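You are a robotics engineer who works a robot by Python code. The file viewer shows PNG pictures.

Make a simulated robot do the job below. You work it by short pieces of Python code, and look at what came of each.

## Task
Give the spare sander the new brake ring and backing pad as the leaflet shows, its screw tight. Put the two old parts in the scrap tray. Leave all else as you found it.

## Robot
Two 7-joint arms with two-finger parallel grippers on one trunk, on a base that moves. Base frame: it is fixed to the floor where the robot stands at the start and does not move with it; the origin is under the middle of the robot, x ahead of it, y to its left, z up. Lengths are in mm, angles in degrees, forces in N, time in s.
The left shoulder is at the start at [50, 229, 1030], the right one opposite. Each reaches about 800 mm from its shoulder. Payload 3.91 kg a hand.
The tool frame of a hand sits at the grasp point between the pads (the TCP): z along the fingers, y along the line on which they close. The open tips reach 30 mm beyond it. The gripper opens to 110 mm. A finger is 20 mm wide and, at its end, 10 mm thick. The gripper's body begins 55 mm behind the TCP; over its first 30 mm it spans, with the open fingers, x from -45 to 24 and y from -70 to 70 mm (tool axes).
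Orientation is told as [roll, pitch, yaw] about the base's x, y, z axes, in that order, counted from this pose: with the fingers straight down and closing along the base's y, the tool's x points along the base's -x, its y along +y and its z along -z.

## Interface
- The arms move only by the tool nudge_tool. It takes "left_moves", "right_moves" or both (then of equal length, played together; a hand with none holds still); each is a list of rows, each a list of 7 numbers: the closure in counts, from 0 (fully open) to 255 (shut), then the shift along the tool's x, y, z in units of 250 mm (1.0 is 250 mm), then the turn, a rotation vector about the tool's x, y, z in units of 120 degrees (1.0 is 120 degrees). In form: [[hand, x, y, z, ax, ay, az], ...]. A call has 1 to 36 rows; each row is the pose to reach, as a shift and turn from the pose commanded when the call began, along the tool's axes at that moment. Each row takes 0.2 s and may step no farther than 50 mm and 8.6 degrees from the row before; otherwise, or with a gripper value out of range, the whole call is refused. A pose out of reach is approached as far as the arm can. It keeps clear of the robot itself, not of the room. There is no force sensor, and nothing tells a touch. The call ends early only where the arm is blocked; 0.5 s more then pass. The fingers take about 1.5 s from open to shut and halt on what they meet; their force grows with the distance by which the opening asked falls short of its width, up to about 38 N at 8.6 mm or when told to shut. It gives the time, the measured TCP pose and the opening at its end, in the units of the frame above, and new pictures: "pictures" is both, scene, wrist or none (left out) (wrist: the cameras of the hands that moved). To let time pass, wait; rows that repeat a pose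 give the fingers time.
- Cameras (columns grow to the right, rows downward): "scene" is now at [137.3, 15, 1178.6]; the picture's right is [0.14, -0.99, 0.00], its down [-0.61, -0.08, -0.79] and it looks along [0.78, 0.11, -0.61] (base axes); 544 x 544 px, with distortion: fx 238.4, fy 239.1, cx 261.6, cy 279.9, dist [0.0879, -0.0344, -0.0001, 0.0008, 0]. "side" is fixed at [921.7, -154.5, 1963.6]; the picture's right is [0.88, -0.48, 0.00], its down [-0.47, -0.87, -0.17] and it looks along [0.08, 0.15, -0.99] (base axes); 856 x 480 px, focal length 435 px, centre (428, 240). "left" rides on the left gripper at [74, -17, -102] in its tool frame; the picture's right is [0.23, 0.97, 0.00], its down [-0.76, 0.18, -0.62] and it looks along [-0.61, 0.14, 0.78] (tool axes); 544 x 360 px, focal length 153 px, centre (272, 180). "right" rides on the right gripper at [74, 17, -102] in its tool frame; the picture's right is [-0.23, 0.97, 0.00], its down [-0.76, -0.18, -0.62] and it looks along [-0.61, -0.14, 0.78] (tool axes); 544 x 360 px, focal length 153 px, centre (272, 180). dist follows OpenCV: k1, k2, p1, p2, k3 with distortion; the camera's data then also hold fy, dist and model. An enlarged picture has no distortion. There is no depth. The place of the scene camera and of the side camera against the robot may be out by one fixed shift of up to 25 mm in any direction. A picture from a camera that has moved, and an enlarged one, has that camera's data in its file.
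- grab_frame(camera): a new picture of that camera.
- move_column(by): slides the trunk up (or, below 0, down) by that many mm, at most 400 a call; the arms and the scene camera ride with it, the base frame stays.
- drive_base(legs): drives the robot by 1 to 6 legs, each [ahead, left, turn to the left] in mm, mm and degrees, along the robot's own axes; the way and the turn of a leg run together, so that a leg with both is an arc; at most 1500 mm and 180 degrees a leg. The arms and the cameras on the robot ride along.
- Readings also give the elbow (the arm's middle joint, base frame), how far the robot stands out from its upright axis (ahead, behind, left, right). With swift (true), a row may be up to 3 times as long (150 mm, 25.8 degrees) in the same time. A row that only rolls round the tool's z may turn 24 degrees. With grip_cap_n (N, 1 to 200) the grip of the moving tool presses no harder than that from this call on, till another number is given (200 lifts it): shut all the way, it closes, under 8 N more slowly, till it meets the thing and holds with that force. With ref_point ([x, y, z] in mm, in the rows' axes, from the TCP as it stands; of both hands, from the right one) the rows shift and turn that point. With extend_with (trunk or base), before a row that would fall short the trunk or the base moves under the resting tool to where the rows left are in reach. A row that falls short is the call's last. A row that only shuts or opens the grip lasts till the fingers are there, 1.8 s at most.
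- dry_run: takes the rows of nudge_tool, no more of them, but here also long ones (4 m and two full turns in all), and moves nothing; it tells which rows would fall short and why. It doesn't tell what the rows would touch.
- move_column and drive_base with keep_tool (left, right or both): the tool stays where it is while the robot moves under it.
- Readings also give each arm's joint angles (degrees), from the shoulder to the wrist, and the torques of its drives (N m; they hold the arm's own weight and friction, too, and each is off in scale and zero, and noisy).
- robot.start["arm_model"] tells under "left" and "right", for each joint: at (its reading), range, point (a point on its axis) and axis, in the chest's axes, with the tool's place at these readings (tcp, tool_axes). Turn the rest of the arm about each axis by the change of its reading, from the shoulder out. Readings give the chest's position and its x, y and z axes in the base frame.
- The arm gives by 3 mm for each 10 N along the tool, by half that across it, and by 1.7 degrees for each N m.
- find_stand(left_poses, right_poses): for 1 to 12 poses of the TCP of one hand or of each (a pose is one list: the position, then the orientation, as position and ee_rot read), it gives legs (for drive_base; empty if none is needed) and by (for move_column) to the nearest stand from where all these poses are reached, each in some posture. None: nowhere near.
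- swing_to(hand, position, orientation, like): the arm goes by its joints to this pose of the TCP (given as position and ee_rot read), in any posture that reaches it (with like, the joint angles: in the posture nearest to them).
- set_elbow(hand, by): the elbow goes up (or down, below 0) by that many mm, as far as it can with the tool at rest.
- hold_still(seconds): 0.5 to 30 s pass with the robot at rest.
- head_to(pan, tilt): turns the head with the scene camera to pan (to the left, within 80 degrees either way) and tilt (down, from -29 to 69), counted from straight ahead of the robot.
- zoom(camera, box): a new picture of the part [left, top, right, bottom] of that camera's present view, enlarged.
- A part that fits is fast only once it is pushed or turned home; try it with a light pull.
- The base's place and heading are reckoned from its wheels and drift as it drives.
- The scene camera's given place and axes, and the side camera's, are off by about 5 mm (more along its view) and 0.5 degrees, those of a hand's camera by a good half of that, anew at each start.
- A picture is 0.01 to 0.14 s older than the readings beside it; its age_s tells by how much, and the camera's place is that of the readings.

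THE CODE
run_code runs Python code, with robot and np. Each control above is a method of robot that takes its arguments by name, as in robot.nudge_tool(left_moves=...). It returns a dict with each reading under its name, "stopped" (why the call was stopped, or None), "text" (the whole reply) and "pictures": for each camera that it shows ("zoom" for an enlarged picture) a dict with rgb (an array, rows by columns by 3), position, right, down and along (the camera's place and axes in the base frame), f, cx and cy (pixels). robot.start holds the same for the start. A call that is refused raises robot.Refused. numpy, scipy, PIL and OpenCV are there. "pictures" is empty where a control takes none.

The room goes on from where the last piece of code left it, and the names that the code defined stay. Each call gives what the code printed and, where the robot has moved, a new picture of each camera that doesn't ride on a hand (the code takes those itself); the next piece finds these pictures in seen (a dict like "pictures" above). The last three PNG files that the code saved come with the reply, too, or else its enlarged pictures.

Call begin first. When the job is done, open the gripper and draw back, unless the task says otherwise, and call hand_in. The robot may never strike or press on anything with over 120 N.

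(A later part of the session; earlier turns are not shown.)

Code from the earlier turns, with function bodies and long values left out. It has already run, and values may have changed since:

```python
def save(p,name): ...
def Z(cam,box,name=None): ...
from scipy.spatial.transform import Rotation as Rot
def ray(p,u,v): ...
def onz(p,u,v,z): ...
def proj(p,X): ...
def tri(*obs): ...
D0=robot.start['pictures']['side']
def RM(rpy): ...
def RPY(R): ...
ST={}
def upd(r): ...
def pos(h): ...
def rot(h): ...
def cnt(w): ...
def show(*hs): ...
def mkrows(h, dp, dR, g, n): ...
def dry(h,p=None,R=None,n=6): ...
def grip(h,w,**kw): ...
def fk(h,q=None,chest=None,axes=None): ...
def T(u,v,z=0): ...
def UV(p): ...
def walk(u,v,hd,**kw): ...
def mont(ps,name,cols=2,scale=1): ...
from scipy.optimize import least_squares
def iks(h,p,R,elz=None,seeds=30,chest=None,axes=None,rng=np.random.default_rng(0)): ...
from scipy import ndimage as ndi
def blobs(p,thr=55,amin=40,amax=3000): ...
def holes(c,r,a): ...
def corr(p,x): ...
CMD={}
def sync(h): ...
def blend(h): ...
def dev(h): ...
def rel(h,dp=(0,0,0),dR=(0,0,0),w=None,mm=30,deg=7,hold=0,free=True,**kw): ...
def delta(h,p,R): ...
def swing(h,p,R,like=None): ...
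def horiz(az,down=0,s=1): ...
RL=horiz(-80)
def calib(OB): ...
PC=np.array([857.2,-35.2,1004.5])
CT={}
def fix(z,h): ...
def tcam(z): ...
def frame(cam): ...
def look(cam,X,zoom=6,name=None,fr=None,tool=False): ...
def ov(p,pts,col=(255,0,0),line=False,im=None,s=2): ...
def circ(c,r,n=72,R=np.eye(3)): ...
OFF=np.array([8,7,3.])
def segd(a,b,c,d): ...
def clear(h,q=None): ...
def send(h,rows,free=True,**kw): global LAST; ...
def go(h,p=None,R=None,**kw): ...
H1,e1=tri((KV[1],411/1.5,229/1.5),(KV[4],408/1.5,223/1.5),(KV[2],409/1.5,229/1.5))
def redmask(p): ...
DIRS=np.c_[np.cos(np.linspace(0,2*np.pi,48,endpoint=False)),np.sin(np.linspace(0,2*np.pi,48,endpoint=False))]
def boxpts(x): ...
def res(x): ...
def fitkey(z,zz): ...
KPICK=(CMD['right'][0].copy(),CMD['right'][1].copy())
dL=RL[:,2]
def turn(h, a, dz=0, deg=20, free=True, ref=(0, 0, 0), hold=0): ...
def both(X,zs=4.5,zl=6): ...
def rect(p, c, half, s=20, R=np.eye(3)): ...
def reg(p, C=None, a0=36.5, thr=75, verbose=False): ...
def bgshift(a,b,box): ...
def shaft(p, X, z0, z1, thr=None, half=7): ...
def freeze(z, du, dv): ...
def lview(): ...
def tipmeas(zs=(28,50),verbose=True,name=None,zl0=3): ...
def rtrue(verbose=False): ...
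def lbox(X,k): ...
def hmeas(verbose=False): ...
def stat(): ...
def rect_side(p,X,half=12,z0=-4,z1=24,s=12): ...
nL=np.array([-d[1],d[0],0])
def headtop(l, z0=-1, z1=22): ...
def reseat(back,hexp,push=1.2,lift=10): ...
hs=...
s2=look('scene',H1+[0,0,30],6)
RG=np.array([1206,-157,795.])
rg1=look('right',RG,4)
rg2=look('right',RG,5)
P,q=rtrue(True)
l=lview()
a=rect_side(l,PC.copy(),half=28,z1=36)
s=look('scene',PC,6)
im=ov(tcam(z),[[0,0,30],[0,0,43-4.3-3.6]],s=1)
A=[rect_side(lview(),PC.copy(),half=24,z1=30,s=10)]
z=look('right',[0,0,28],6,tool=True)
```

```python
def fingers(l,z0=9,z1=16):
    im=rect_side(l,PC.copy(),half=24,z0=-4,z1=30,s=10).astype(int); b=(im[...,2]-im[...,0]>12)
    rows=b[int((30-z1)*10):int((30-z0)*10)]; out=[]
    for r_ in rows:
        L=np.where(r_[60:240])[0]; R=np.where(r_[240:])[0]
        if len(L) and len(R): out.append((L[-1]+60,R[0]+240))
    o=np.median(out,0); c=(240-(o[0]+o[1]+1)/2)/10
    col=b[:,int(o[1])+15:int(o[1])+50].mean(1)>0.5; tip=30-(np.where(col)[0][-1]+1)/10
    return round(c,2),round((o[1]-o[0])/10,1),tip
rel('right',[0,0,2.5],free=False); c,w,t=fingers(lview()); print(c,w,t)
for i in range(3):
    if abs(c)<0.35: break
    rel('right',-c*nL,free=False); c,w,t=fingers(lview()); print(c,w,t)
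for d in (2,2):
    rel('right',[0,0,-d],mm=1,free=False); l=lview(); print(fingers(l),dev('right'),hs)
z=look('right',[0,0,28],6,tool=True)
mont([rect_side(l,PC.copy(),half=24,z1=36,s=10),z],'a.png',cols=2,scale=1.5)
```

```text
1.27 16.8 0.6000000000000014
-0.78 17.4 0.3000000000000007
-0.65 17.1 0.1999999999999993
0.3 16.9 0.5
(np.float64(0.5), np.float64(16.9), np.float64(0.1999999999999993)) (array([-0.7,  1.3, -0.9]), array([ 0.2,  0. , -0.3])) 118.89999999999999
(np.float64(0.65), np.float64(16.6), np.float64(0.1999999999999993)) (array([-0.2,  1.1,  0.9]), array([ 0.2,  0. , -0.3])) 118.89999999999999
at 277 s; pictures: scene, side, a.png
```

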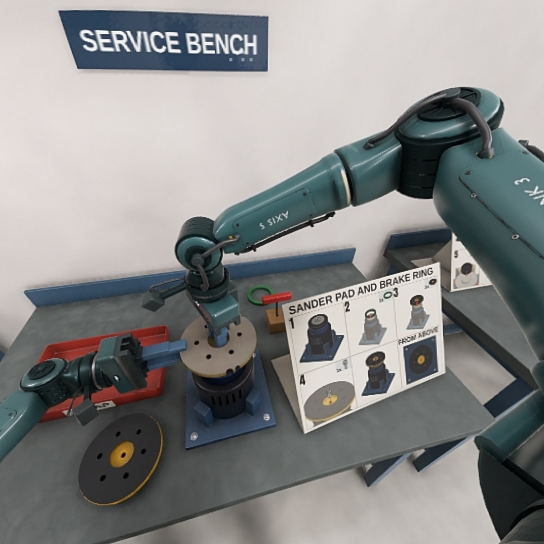

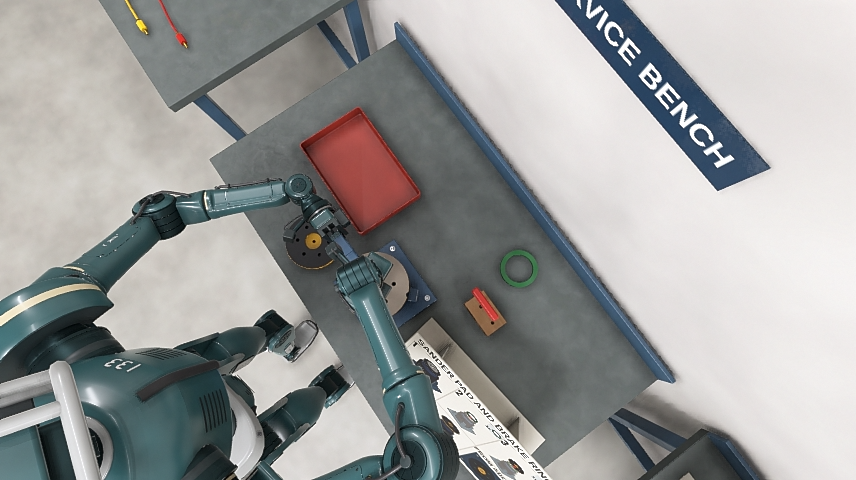

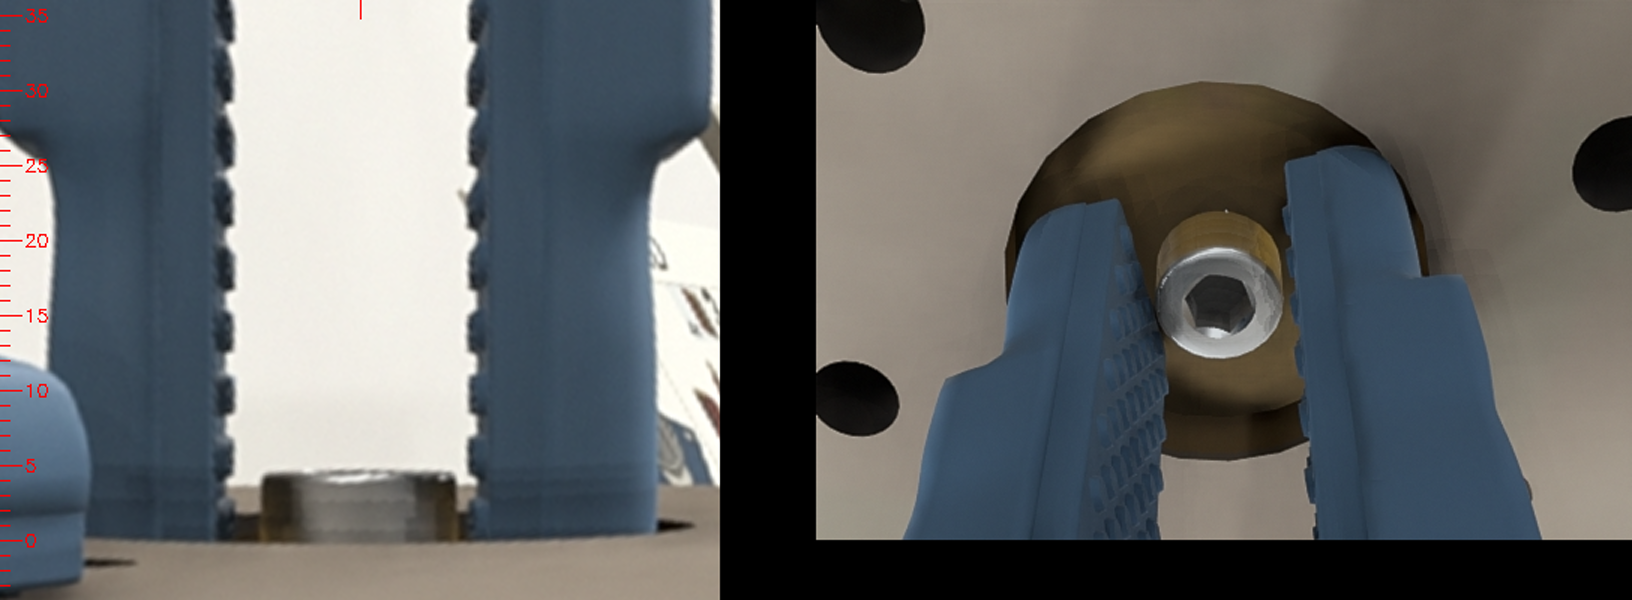

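```python
print(grip('right',0,grip_cap_n=25)); SPICK=(CMD['right'][0].copy(),CMD['right'][1].copy()); A=[]
for d in (3,5,10,12):
    rel('right',[0,0,d],mm=2,free=False); print(dev('right'),ST['right_gripper_width']); A.append(rect_side(lview(),PC.copy(),half=20,z1=44,s=9))
mont(A,'a.png',cols=4); s=look('scene',PC,6,'b.png')
```

```text
11.6
(array([ 0.2,  1.1, -0.4]), array([ 0.2, -0. , -0.3])) 11.6
(array([-0.5,  0.8,  0.9]), array([ 0.2, -0. , -0.4])) 11.6
(array([0.7, 0.2, 1.3]), array([ 0.2, -0. , -0.3])) 11.6
(array([ 0.5, -1. ,  0.1]), array([ 0.2, -0. , -0.3])) 11.6
at 283 s; pictures: scene, side, a.png, b.png
```

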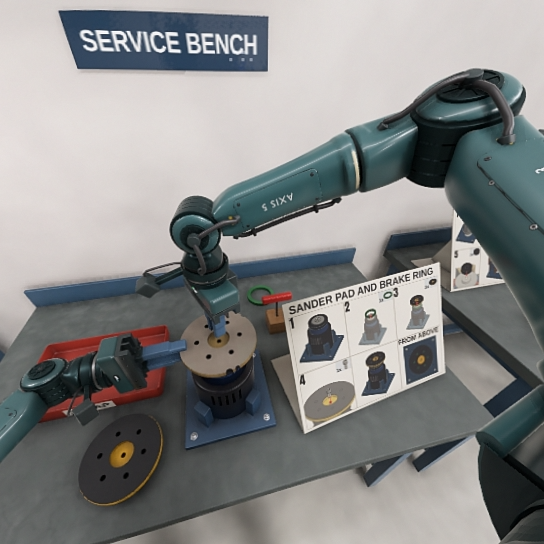

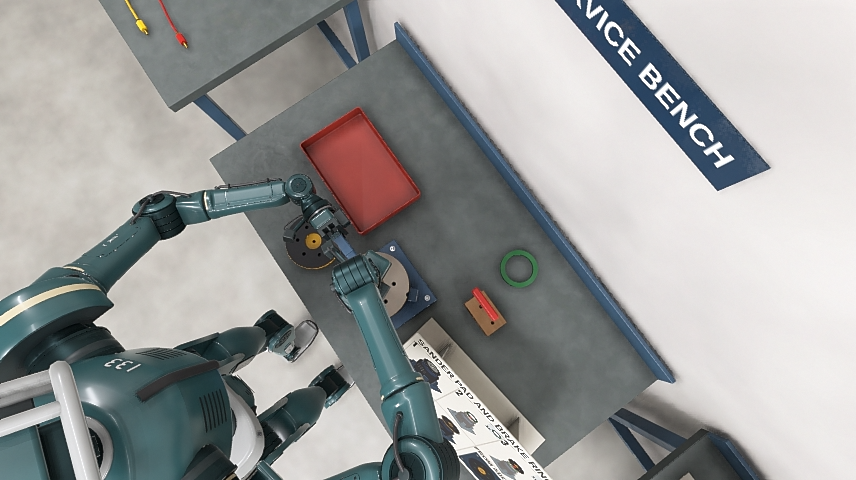

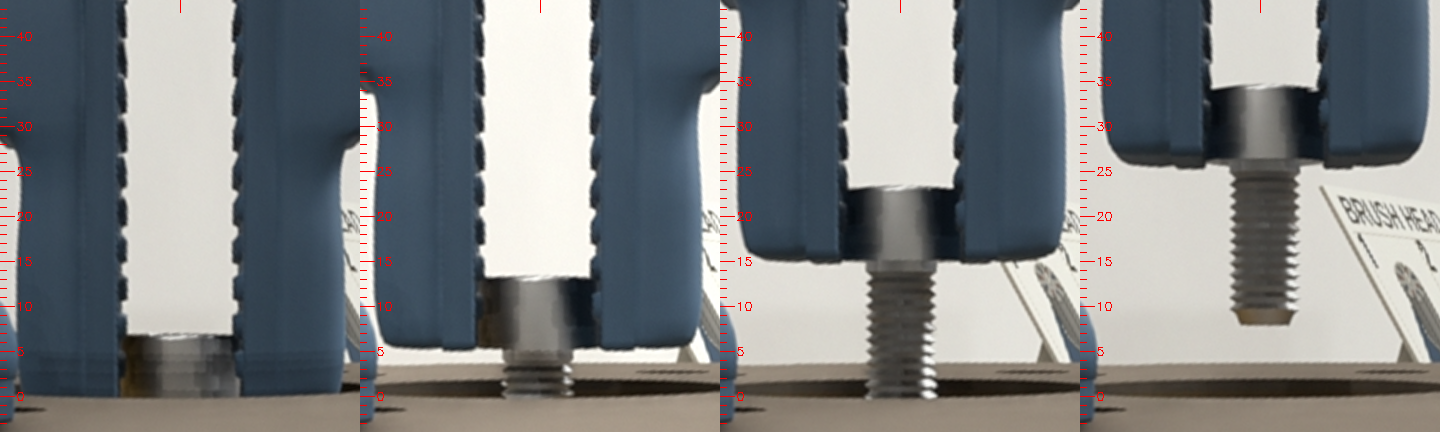

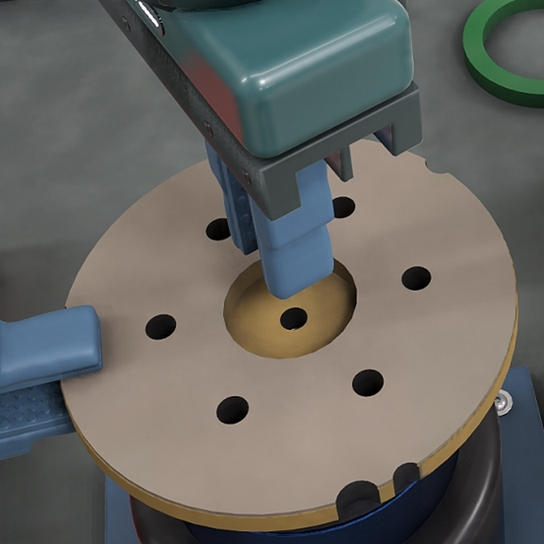

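```python
rel('right',[0,0,60]); go('right',[950,-270,1200],[0,0,-59])
grip('left',30); rel('left',-dL*45,mm=10,free=False); go('left',PC-dL*170+[0,0,40],RL)
go('left',[800,220,1060],[0,0,0],w=64); show('left')
go('left',[860,260,1000],[0,0,0]); show('left')
t1=look('left',[950,290,800],1.8); n1=look('left',[750,180,800],3)
save(t1,'a.png'); save(n1,'b.png')
for uv in [(301,144),(358,107),(420,196),(361,233)]: print(onz(D0,*uv,812)+OFF)
```

```text
left [ 800.6  219.9 1060.8] [0.2 0.  0.1] w 64.6 q [ 83.   40.6 -81.7  99.7  85.3 -94.7  39.9] el [ 557.4  392.7 1227.2]
left [859.9 261.1 997.7] [0.  0.2 0.1] w 64.6 q [ 78.1  34.  -83.6  78.7  80.5 -88.   25.6] el [ 581.3  371.  1202.2]
[842.2 434.1 815. ]
[1032.   456.8  815. ]
[1063.   143.8  815. ]
[874.6 129.1 815. ]
at 294 s; pictures: scene, side, a.png, b.png
```

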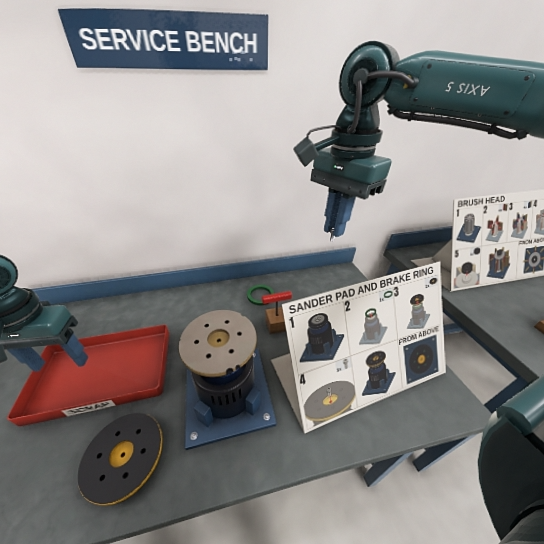

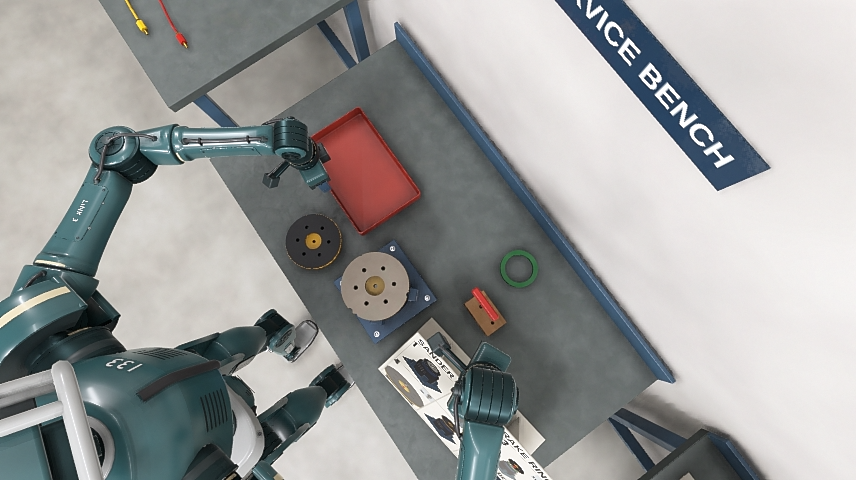

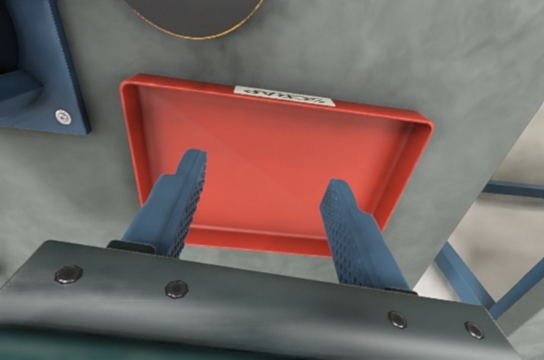

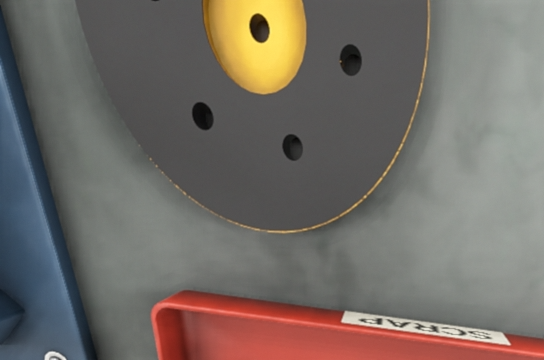

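```python
go('left',[780,190,950],[0,0,0]); n2=look('left',[750,180,800],2.4); t2=look('left',[950,290,800],1.8)
go('left',[740,220,930],[0,0,-60]); n3=look('left',[750,180,800],2.4)
def cmask(p,kind):
    a=np.asarray(p['rgb']).astype(float)
    if kind=='green': m=(a[...,1]>1.25*a[...,0])&(a[...,1]>1.2*a[...,2])&(a[...,1]>18)
    m=ndi.binary_opening(m); L,n=ndi.label(m); k=np.argmax(ndi.sum(m,L,range(1,n+1)))+1; return L==k
def support(m): return (np.argwhere(m)[:,::-1]@DIRS.T).max(0)+0.5
def cyl(c,r,h): return np.r_[circ(c,r,120),circ(np.asarray(c)-[0,0,h],r,120)]
VS=[(p,support(cmask(p,'green'))) for p in (rg1,rg2)]
sS=look('scene',RG,6); sS2=reg(look('scene',PC,4.5)); sS['position']=sS['position']+sS2['shift']; VS.append((sS,support(cmask(sS,'green'))))
def res(x):
    out=[]
    for k,(p,s_) in enumerate(VS):
        n=x[5+3*k:8+3*k]; out+=[((proj(p,cyl(x[:3]+n,x[3],x[4]))@DIRS.T).max(0)-s_),n/(0.7 if k<2 else 3)]
    return np.concatenate(out)
oG=least_squares(res,np.r_[RG,51,14,np.zeros(9)],loss='soft_l1'); print('ring',oG.x.round(1),oG.cost)
NP=np.array([750,180,803.])
for p in (n2,n3):
    b=blobs(p,45,40); W=np.array([onz(p,u,v,803) for u,v,a in b]); c=W.mean(0); r_=np.linalg.norm(W-c,axis=1); print(len(b),c,r_)
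mont([n2,n3,t2,sS],'a.png')
```

```text
ring [1202.9 -157.6  792.8   50.5   11.2    0.1   -0.5    0.1    0.     0.3    0.    -1.5    1.9   -4. ] 41.038277818785346
6 [752.1 173.6 803. ] [42.8 42.8 42.8 42.8 42.8 42.8]
9 [754.7 100.8 803. ] [103.5 115.8  76.9  99.3  30.5  60.1 193.3 162.7 126.4]
at 297 s; pictures: scene, side, a.png
```

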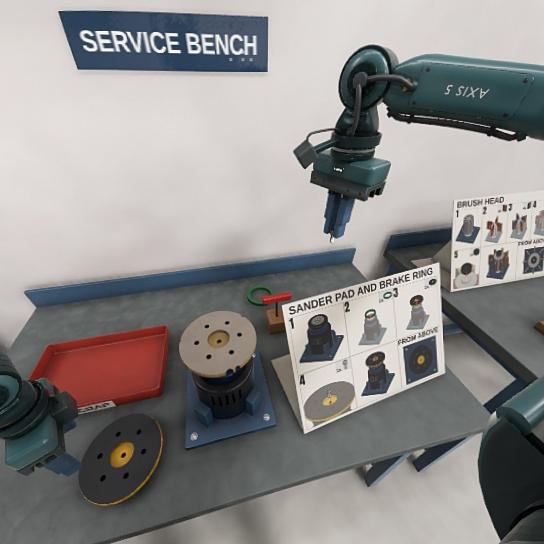

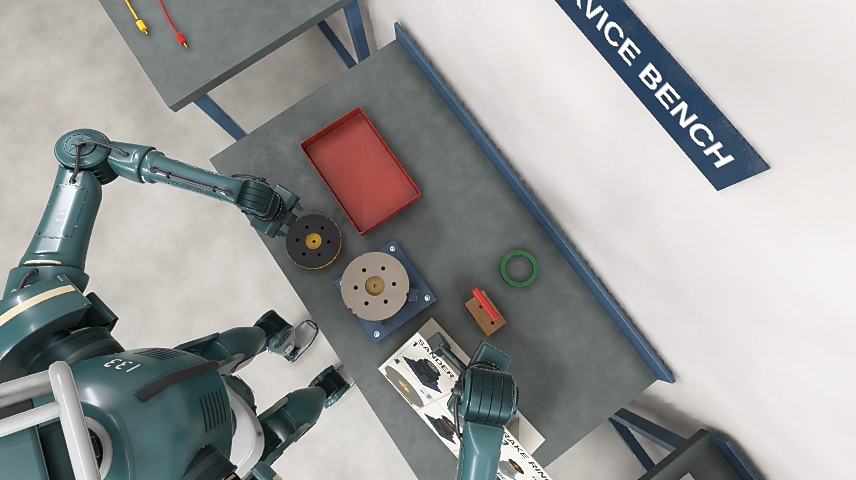

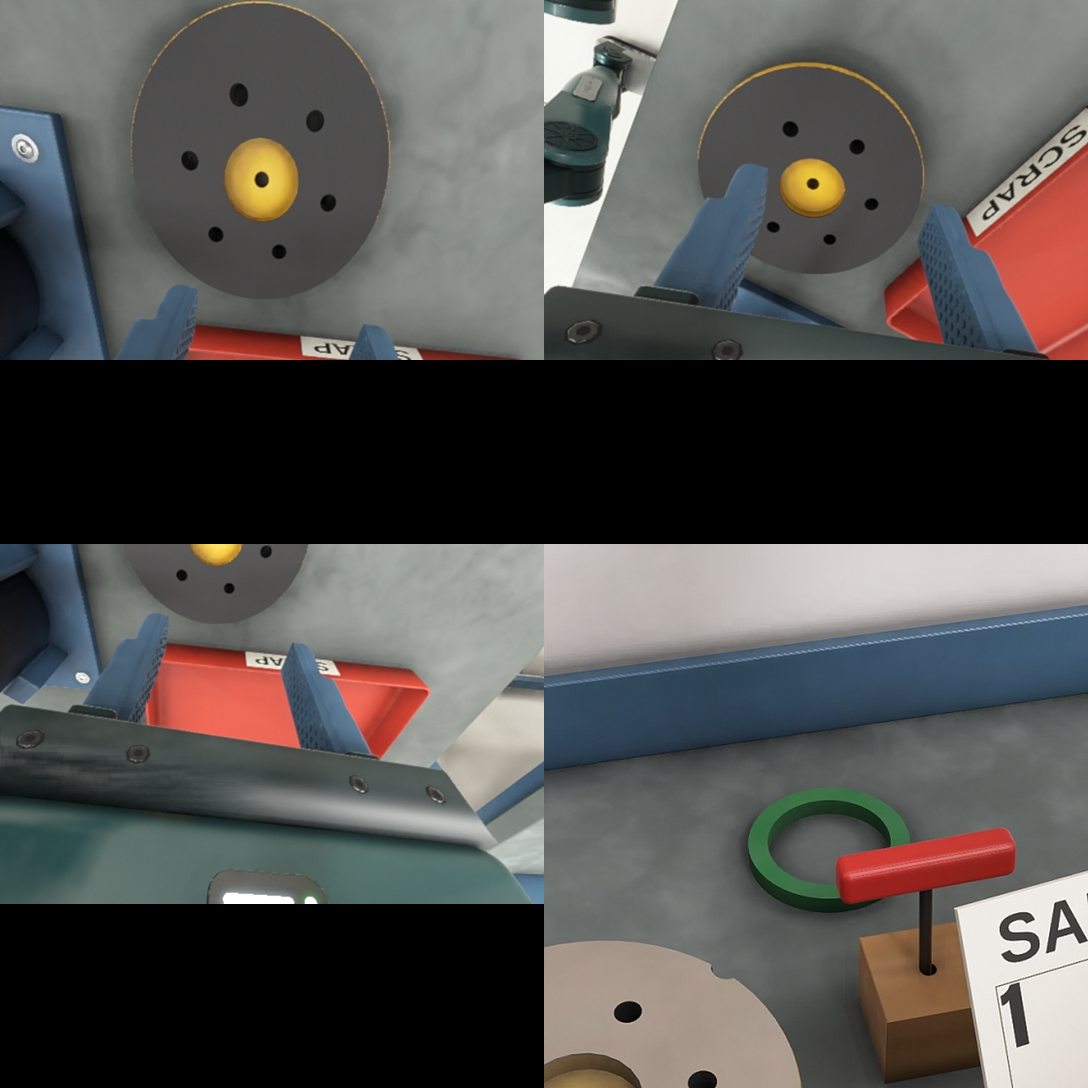

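```python
NP=np.array([751.3,174.2,807.7]); RG=oG.x[:3].copy(); TZ=782.
def padpose(C,yaw,dz):
    R=RM([0,0,yaw]); return np.asarray(C)+R[:,1]*47.3+[0,0,30+dz],R
def ltrue(C,zoom=2.4,thr=75,X=None,verbose=True):
    z=look('left',C if X is None else X,zoom); t,Rc=CT['left']; R=CMD['left'][1]
    z['position']=CMD['left'][0]+R@t; z['right'],z['down'],z['along']=(R@Rc).T
    q=reg(z,C,thr=thr,verbose=verbose); return q['shift'],q
go('left',[760,200,1090],[0,0,20],w=63)
p,R=padpose(PC,20,45); go('left',p,R); sh,q=ltrue(PC)
p,R=padpose(PC,20,8); go('left',p,R,mm=10); show('left'); z=look('left',PC,2.6); s=look('scene',PC,5)
im=ov(z,circ(PC,22),line=True); im=ov(z,circ(PC,75),line=True,im=im)
mont([im,s],'a.png',cols=1)
```

```text
reg 5 [  0.2   0.6   1.9 -23.4] 0.09
left [ 841.3   10.8 1042. ] [ 0.1  0.3 20. ] w 63.3 q [ 80.5   7.  -84.7  85.   80.4 -93.4  78.5] el [ 664.7  253.4 1219.7]
at 303 s; pictures: scene, side, a.png
```

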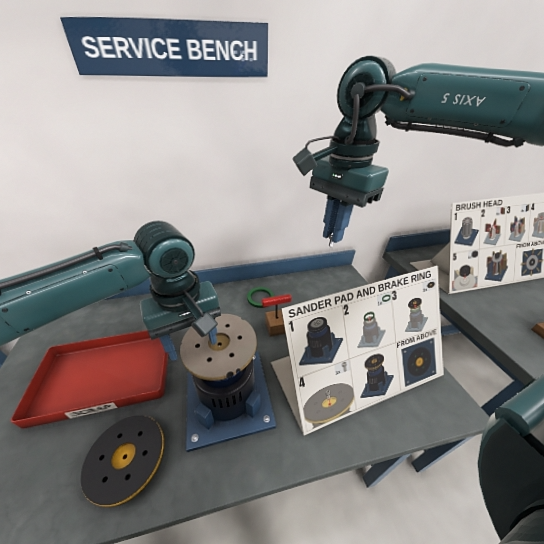

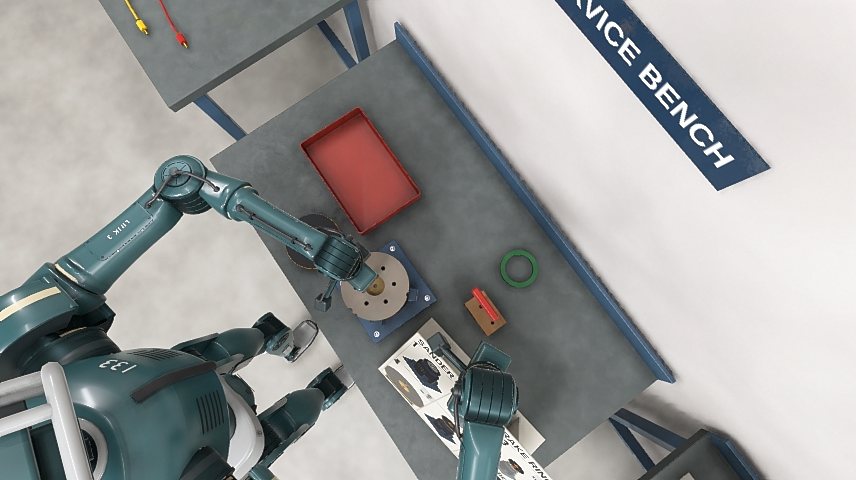

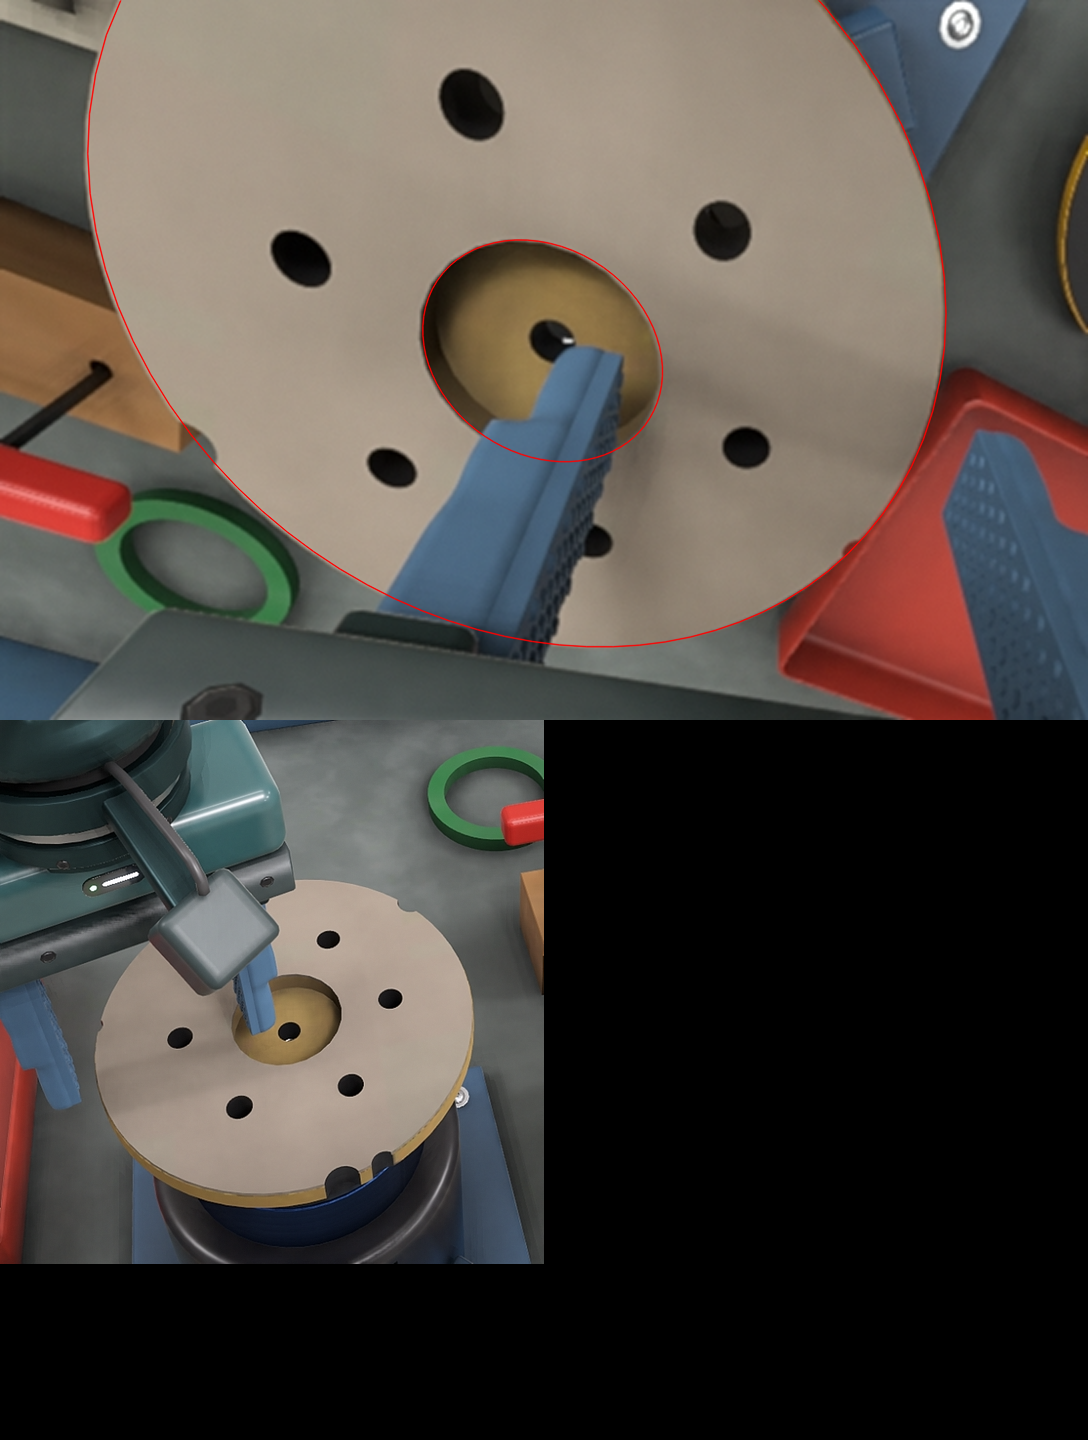

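```python
def padtool(verbose=True,thr=75,zoom=2.4,C0=(0,-47.3,22)):
    # the held pad's pose in the left tool frame, from its holes (full 6-dof)
    z=look('left',C0,zoom,tool=True); t=tcam(z); b=blobs(z,thr,150); C0=np.array(C0,float)
    W=np.array([onz(t,u,v,C0[2]) for u,v,a in b]); k=np.abs(np.linalg.norm(W[:,:2]-C0[:2],axis=1)-42)<6; b=b[k];W=W[k]
    ang=np.degrees(np.arctan2(W[:,1]-C0[1],W[:,0]-C0[0])); a=np.degrees(np.angle(np.exp(1j*np.radians(ang*6)).sum()))/6; idx=np.round((ang-a)/60).astype(int)%6
    def f(x): return (proj(t,x[:3]+Rot.from_euler('xyz',[x[3],x[4],0],degrees=True).apply(holes([0,0,0],42,x[5])[idx]))-b[:,:2]).ravel()
    o=least_squares(f,np.r_[C0,0,0,a],loss='soft_l1',f_scale=0.3)
    if verbose: print('pad in tool',len(b),o.x.round(2).tolist(),'rms',round(float(np.sqrt(np.mean(o.fun**2))),2))
    return o.x,z
rel('left',[0,0,-16.5],mm=3,free=False); print(dev('left')); x0,z0=padtool()
print(grip('left',0,grip_cap_n=200),dev('left')); x1,z1=padtool(); OPICK=(CMD['left'][0].copy(),CMD['left'][1].copy())
for d in (3,5,12):
    rel('left',[0,0,d],mm=2,free=False); print(dev('left'),ST['left_gripper_width']); x2,z2=padtool()
mont([z0,z1,z2,look('scene',PC,4)],'a.png')
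```

```text
(array([-0.1, -0.4, -1.1]), array([-0. ,  0.3, -0. ]))
pad in tool 5 [0.47, -47.56, 20.66, 0.11, -0.1, -16.65] rms 0.02
54.8 (array([ 0.3, -0.2, -1.2]), array([ 0.1,  0.1, -0.1]))
pad in tool 5 [0.33, -46.88, 20.57, 0.04, -0.11, -17.13] rms 0.02
(array([-0.5, -0.8, -0.8]), array([ 0.2,  0.1, -0.1])) 54.8
pad in tool 5 [0.33, -46.89, 20.58, 0.04, -0.07, -17.12] rms 0.02
(array([ 0.2,  0.3, -0.5]), array([ 0.2,  0. , -0.1])) 54.8
pad in tool 5 [0.33, -46.88, 20.57, 0.03, -0.1, -17.14] rms 0.03
(array([-0.4, -0.5,  0.2]), array([ 0.2,  0.1, -0.1])) 54.8
pad in tool 5 [0.33, -46.89, 20.59, 0.06, -0.09, -17.13] rms 0.04
at 309 s; pictures: scene, side, a.png
```

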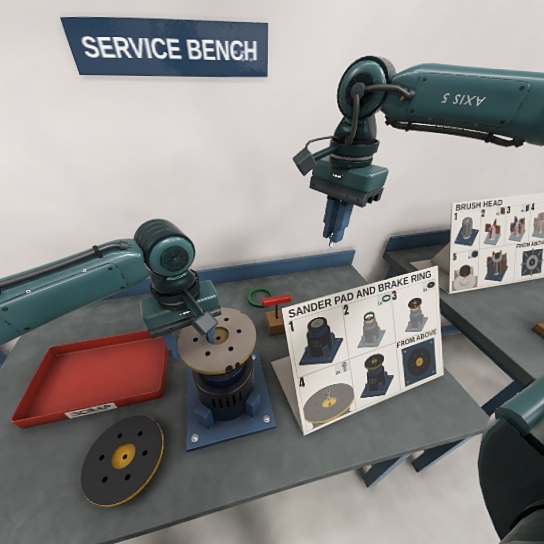

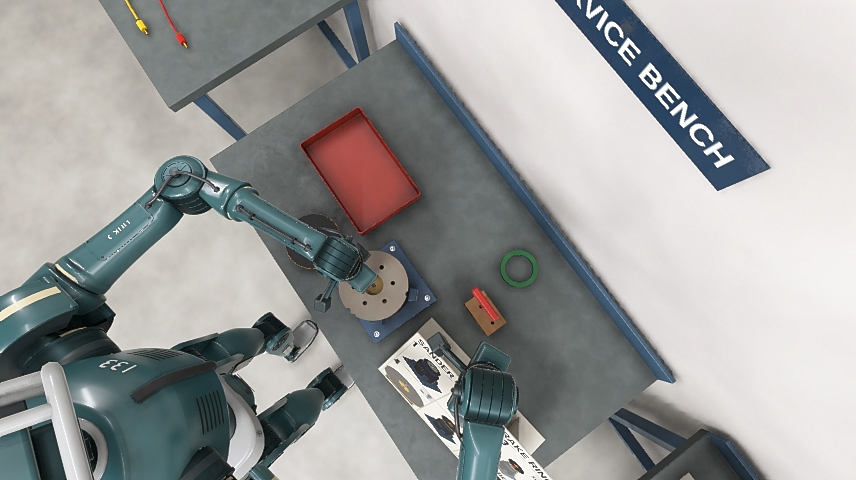

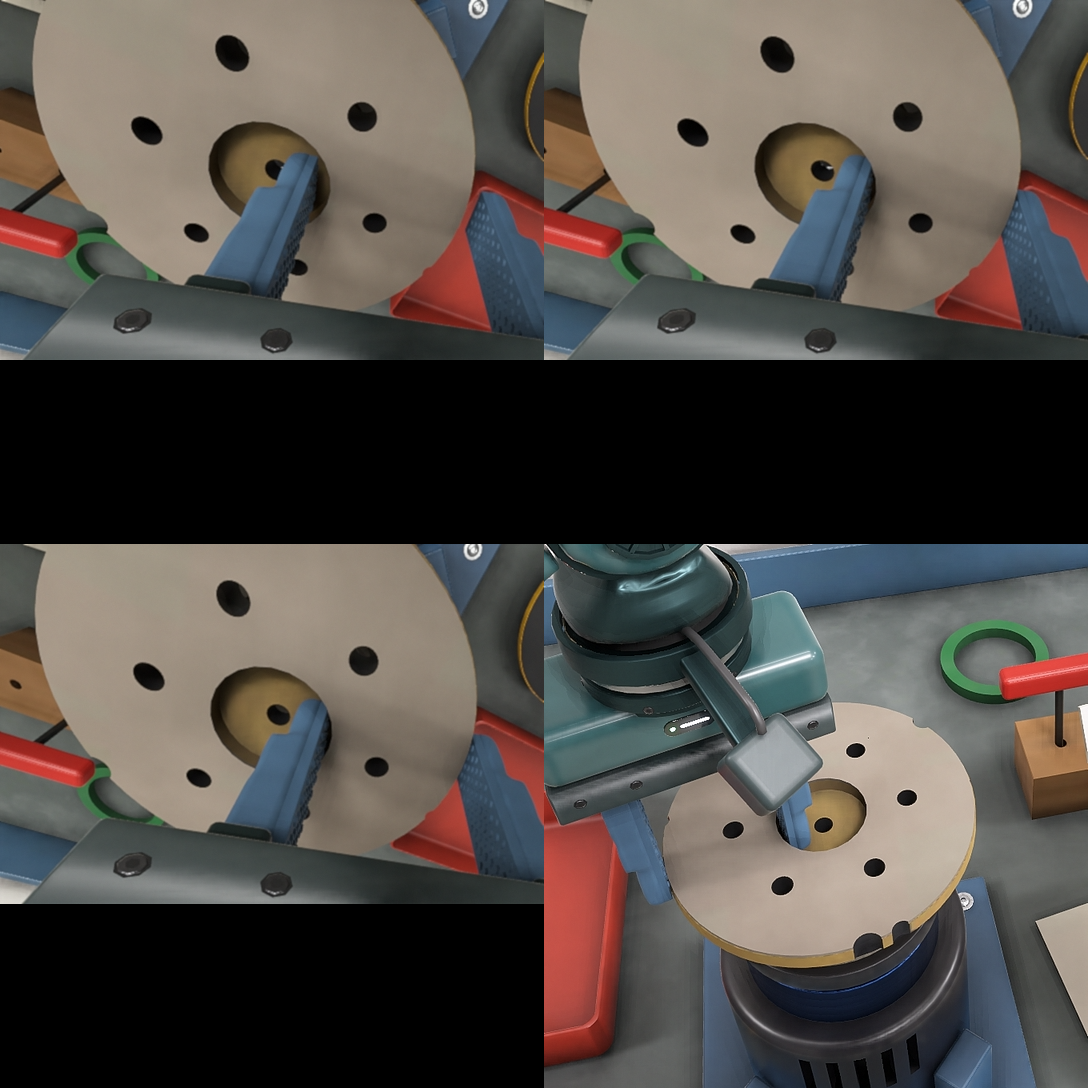

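```python
for uv in [(121,80),(436,121)]: print(onz(t1,*uv,817))
rel('left',[0,0,50]); 
TP=np.array([960,230,0.]); p,R=padpose(TP,40,0); 
go('left',[p[0],p[1],1090],R)
sp=look('scene',PC-[0,0,25],6,'a.png'); sd=look('side',PC-[0,0,25]-OFF,6,'b.png')
go('right',[950,-270,1290],[0,0,-59])
upd(robot.move_column(by=-110)); sync('left'); sync('right'); show(); print(ST['chest position'])
go('left',[p[0],p[1],880],R); show('left')
z=look('left',[960,230,800],1.6,'c.png')
```

```text
[870.2 126.4 817. ]
[837.6 433.3 817. ]
left [929.2 266.9 980.4] [ 0.1 -0.1 39.9] w 54.8 q [ 86.8  21.  -80.6  54.7  82.7 -94.9  54.3] el [ 636.   321.1 1148.2]
right [ 949.  -272.3 1180.2] [  0.1   0.1 -59.3] w 11.6 q [ 133.7   55.1 -113.6   87.4  -66.7  104.2  -71.9] el [ 746.4 -479.  1291. ]
[409.5, -93.5, 1160.9]
left [931.5 267.2 877.6] [-0.2  0.4 40. ] w 54.8 q [ 77.   18.9 -81.4  49.9  78.2 -85.4  51.7] el [ 635.4  309.3 1097.5]
at 316 s; pictures: scene, side, a.png, b.png, c.png
```

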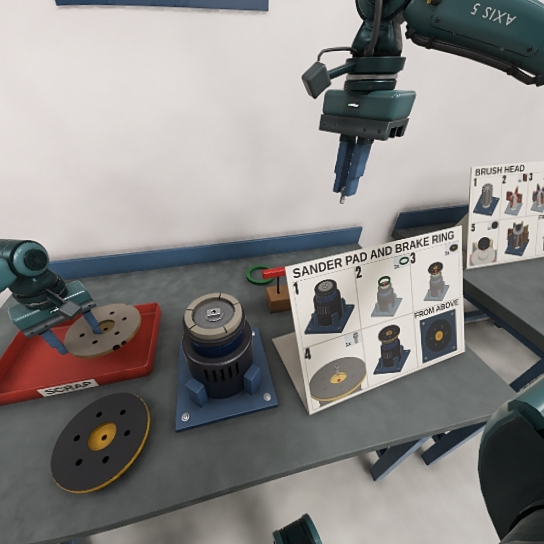

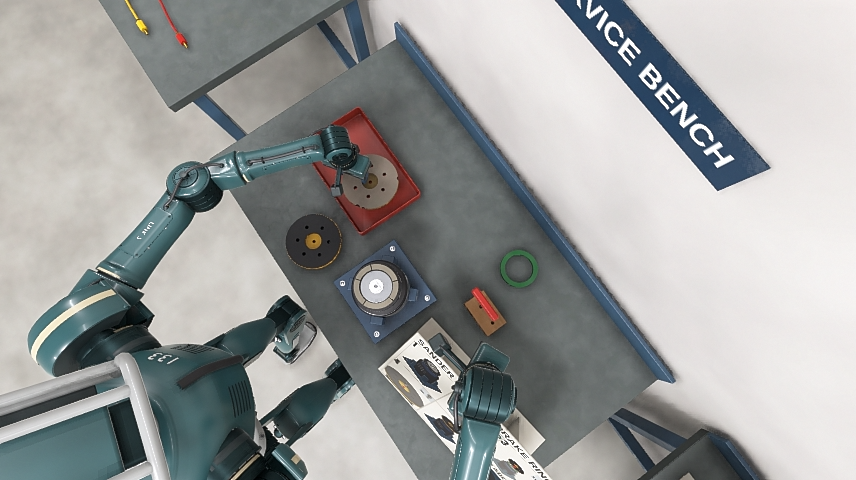

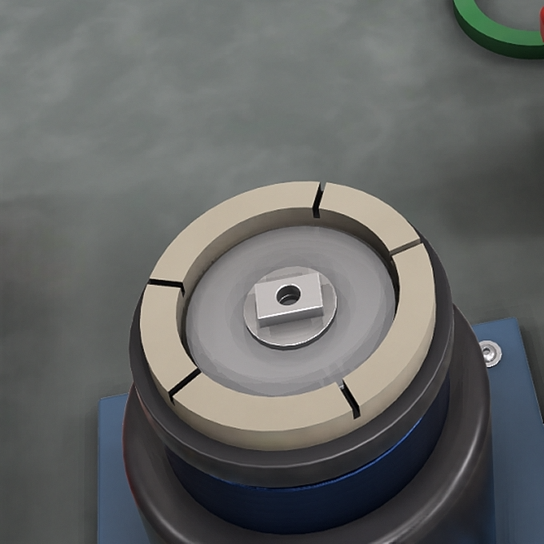

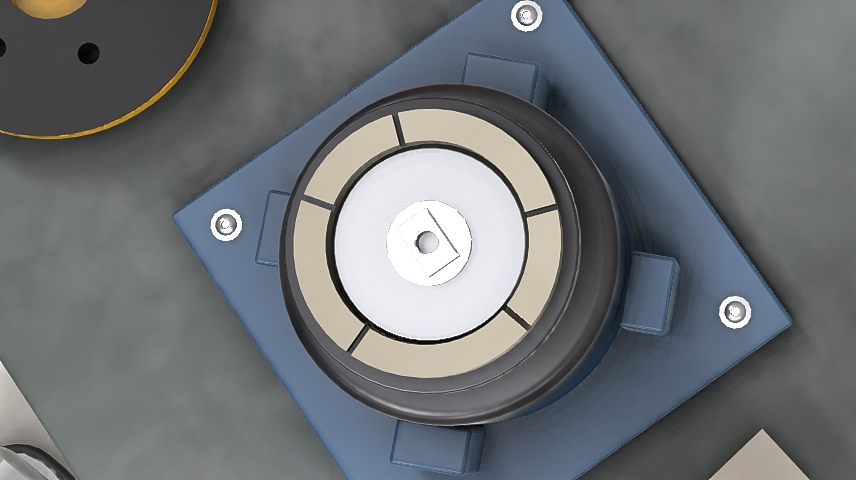

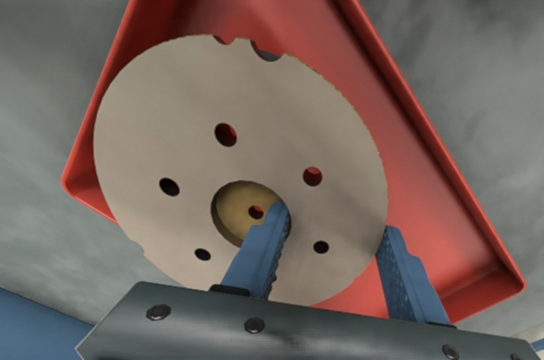

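```python
TP=np.array([956,228,0.]); p,R=padpose(TP,40,0)
go('left',[p[0],p[1],850],R,mm=10); go('left',[p[0],p[1],838],R,mm=4)
def lz(n=1): return dev('left')[0][2]
t0=np.array(ST['left_joint torques'])
for i in range(6):
    rel('left',[0,0,-2],free=False); x,z=padtool(False); print(CMD['left'][0][2].round(1),dev('left'),x.round(2).tolist(),np.array(ST['left_joint torques'])-t0)
    if abs(x[3]-x2[3])>0.3 or dev('left')[0][2]>2.2 or abs(dev('left')[1][0])+abs(dev('left')[1][1])>0.9: break
s=look('scene',[956,228,800],4,'a.png')
```

```text
835.8 (array([1.2, 1.3, 1.1]), array([ 0. , -0.1,  0.2])) [0.32, -46.93, 20.59, -0.05, -0.18, -17.17] [-0.8 -0.9  0.1 -0.6  0.1  0.  -0.1]
833.8 (array([ 0.6,  0.8, -0. ]), array([ 0. , -0.1,  0.2])) [0.33, -46.92, 20.55, -0.06, -0.19, -17.16] [-0.3 -0.8  0.1 -0.4  0.   0.  -0.1]
831.8 (array([1.3, 1.8, 0.5]), array([ 0. , -0.1,  0.2])) [0.32, -46.93, 20.56, -0.04, -0.21, -17.15] [-0.3 -0.9  0.2 -0.4  0.  -0.  -0. ]
829.8 (array([ 0.5, -1. ,  2.1]), array([-0. , -0.1,  0.1])) [0.34, -46.9, 20.53, -0.04, -0.13, -17.15] [-2.3 -0.1 -0.3 -0.3  0.   0.   0. ]
827.8 (array([ 0.3, -0.9,  4. ]), array([-0.1, -0.4,  0.2])) [0.32, -46.92, 20.55, -0.03, -0.12, -17.14] [-4.6 -0.4 -1.2 -0.6  0.1 -0.2 -0. ]
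at 321 s; pictures: scene, side, a.png
```

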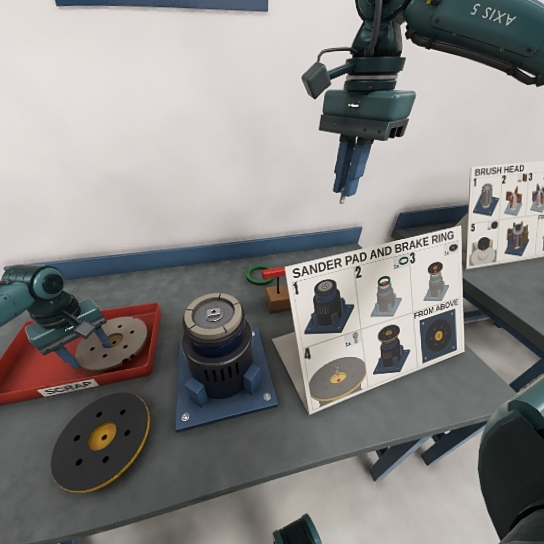

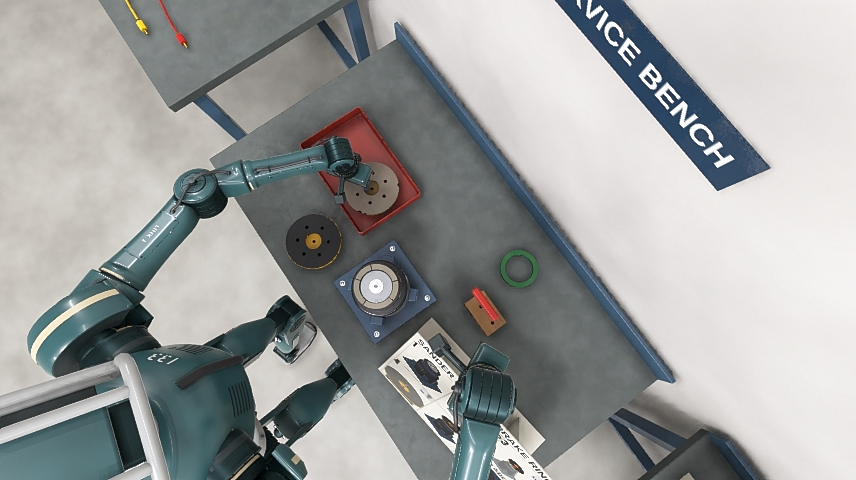

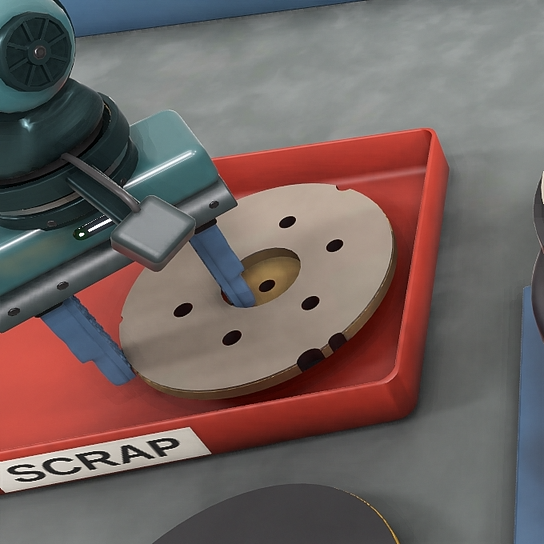

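```python
rel('left',[0,0,3.3],free=False); grip('left',63); rel('left',[0,0,25],mm=8); 
go('left',[900,240,1080],[0,0,20],w=110)
upd(robot.move_column(by=60)); sync('left'); sync('right')
SPV=[]
for p,yaw in [([857,-35,1045],0),([857,-35,1045],-90),([857,-35,1045],90)]:
    if not SPV: go('left',[857,-35,1090],[0,0,0])
    go('left',p,[0,0,yaw],deg=7); SPV.append(look('left',PC-[0,0,25],2.7)); SPV.append(look('left',PC-[0,0,22],6))
show()
mont(SPV,'a.png',cols=2,scale=1.4)
```

```text
left [ 856.4  -37.4 1046.6] [ 0.   0.3 89.9] w 110.2 q [ 86.4  -2.2 -81.   76.3  84.4 -98.  149. ] el [ 685.8  207.6 1195.6]
right [ 949.9 -273.4 1238.9] [  0.1   0.1 -59.3] w 11.6 q [ 134.4   54.5 -113.4   86.4  -66.1  105.2  -72.2] el [ 745.7 -477.  1341.5]
at 336 s; pictures: scene, side, a.png
```

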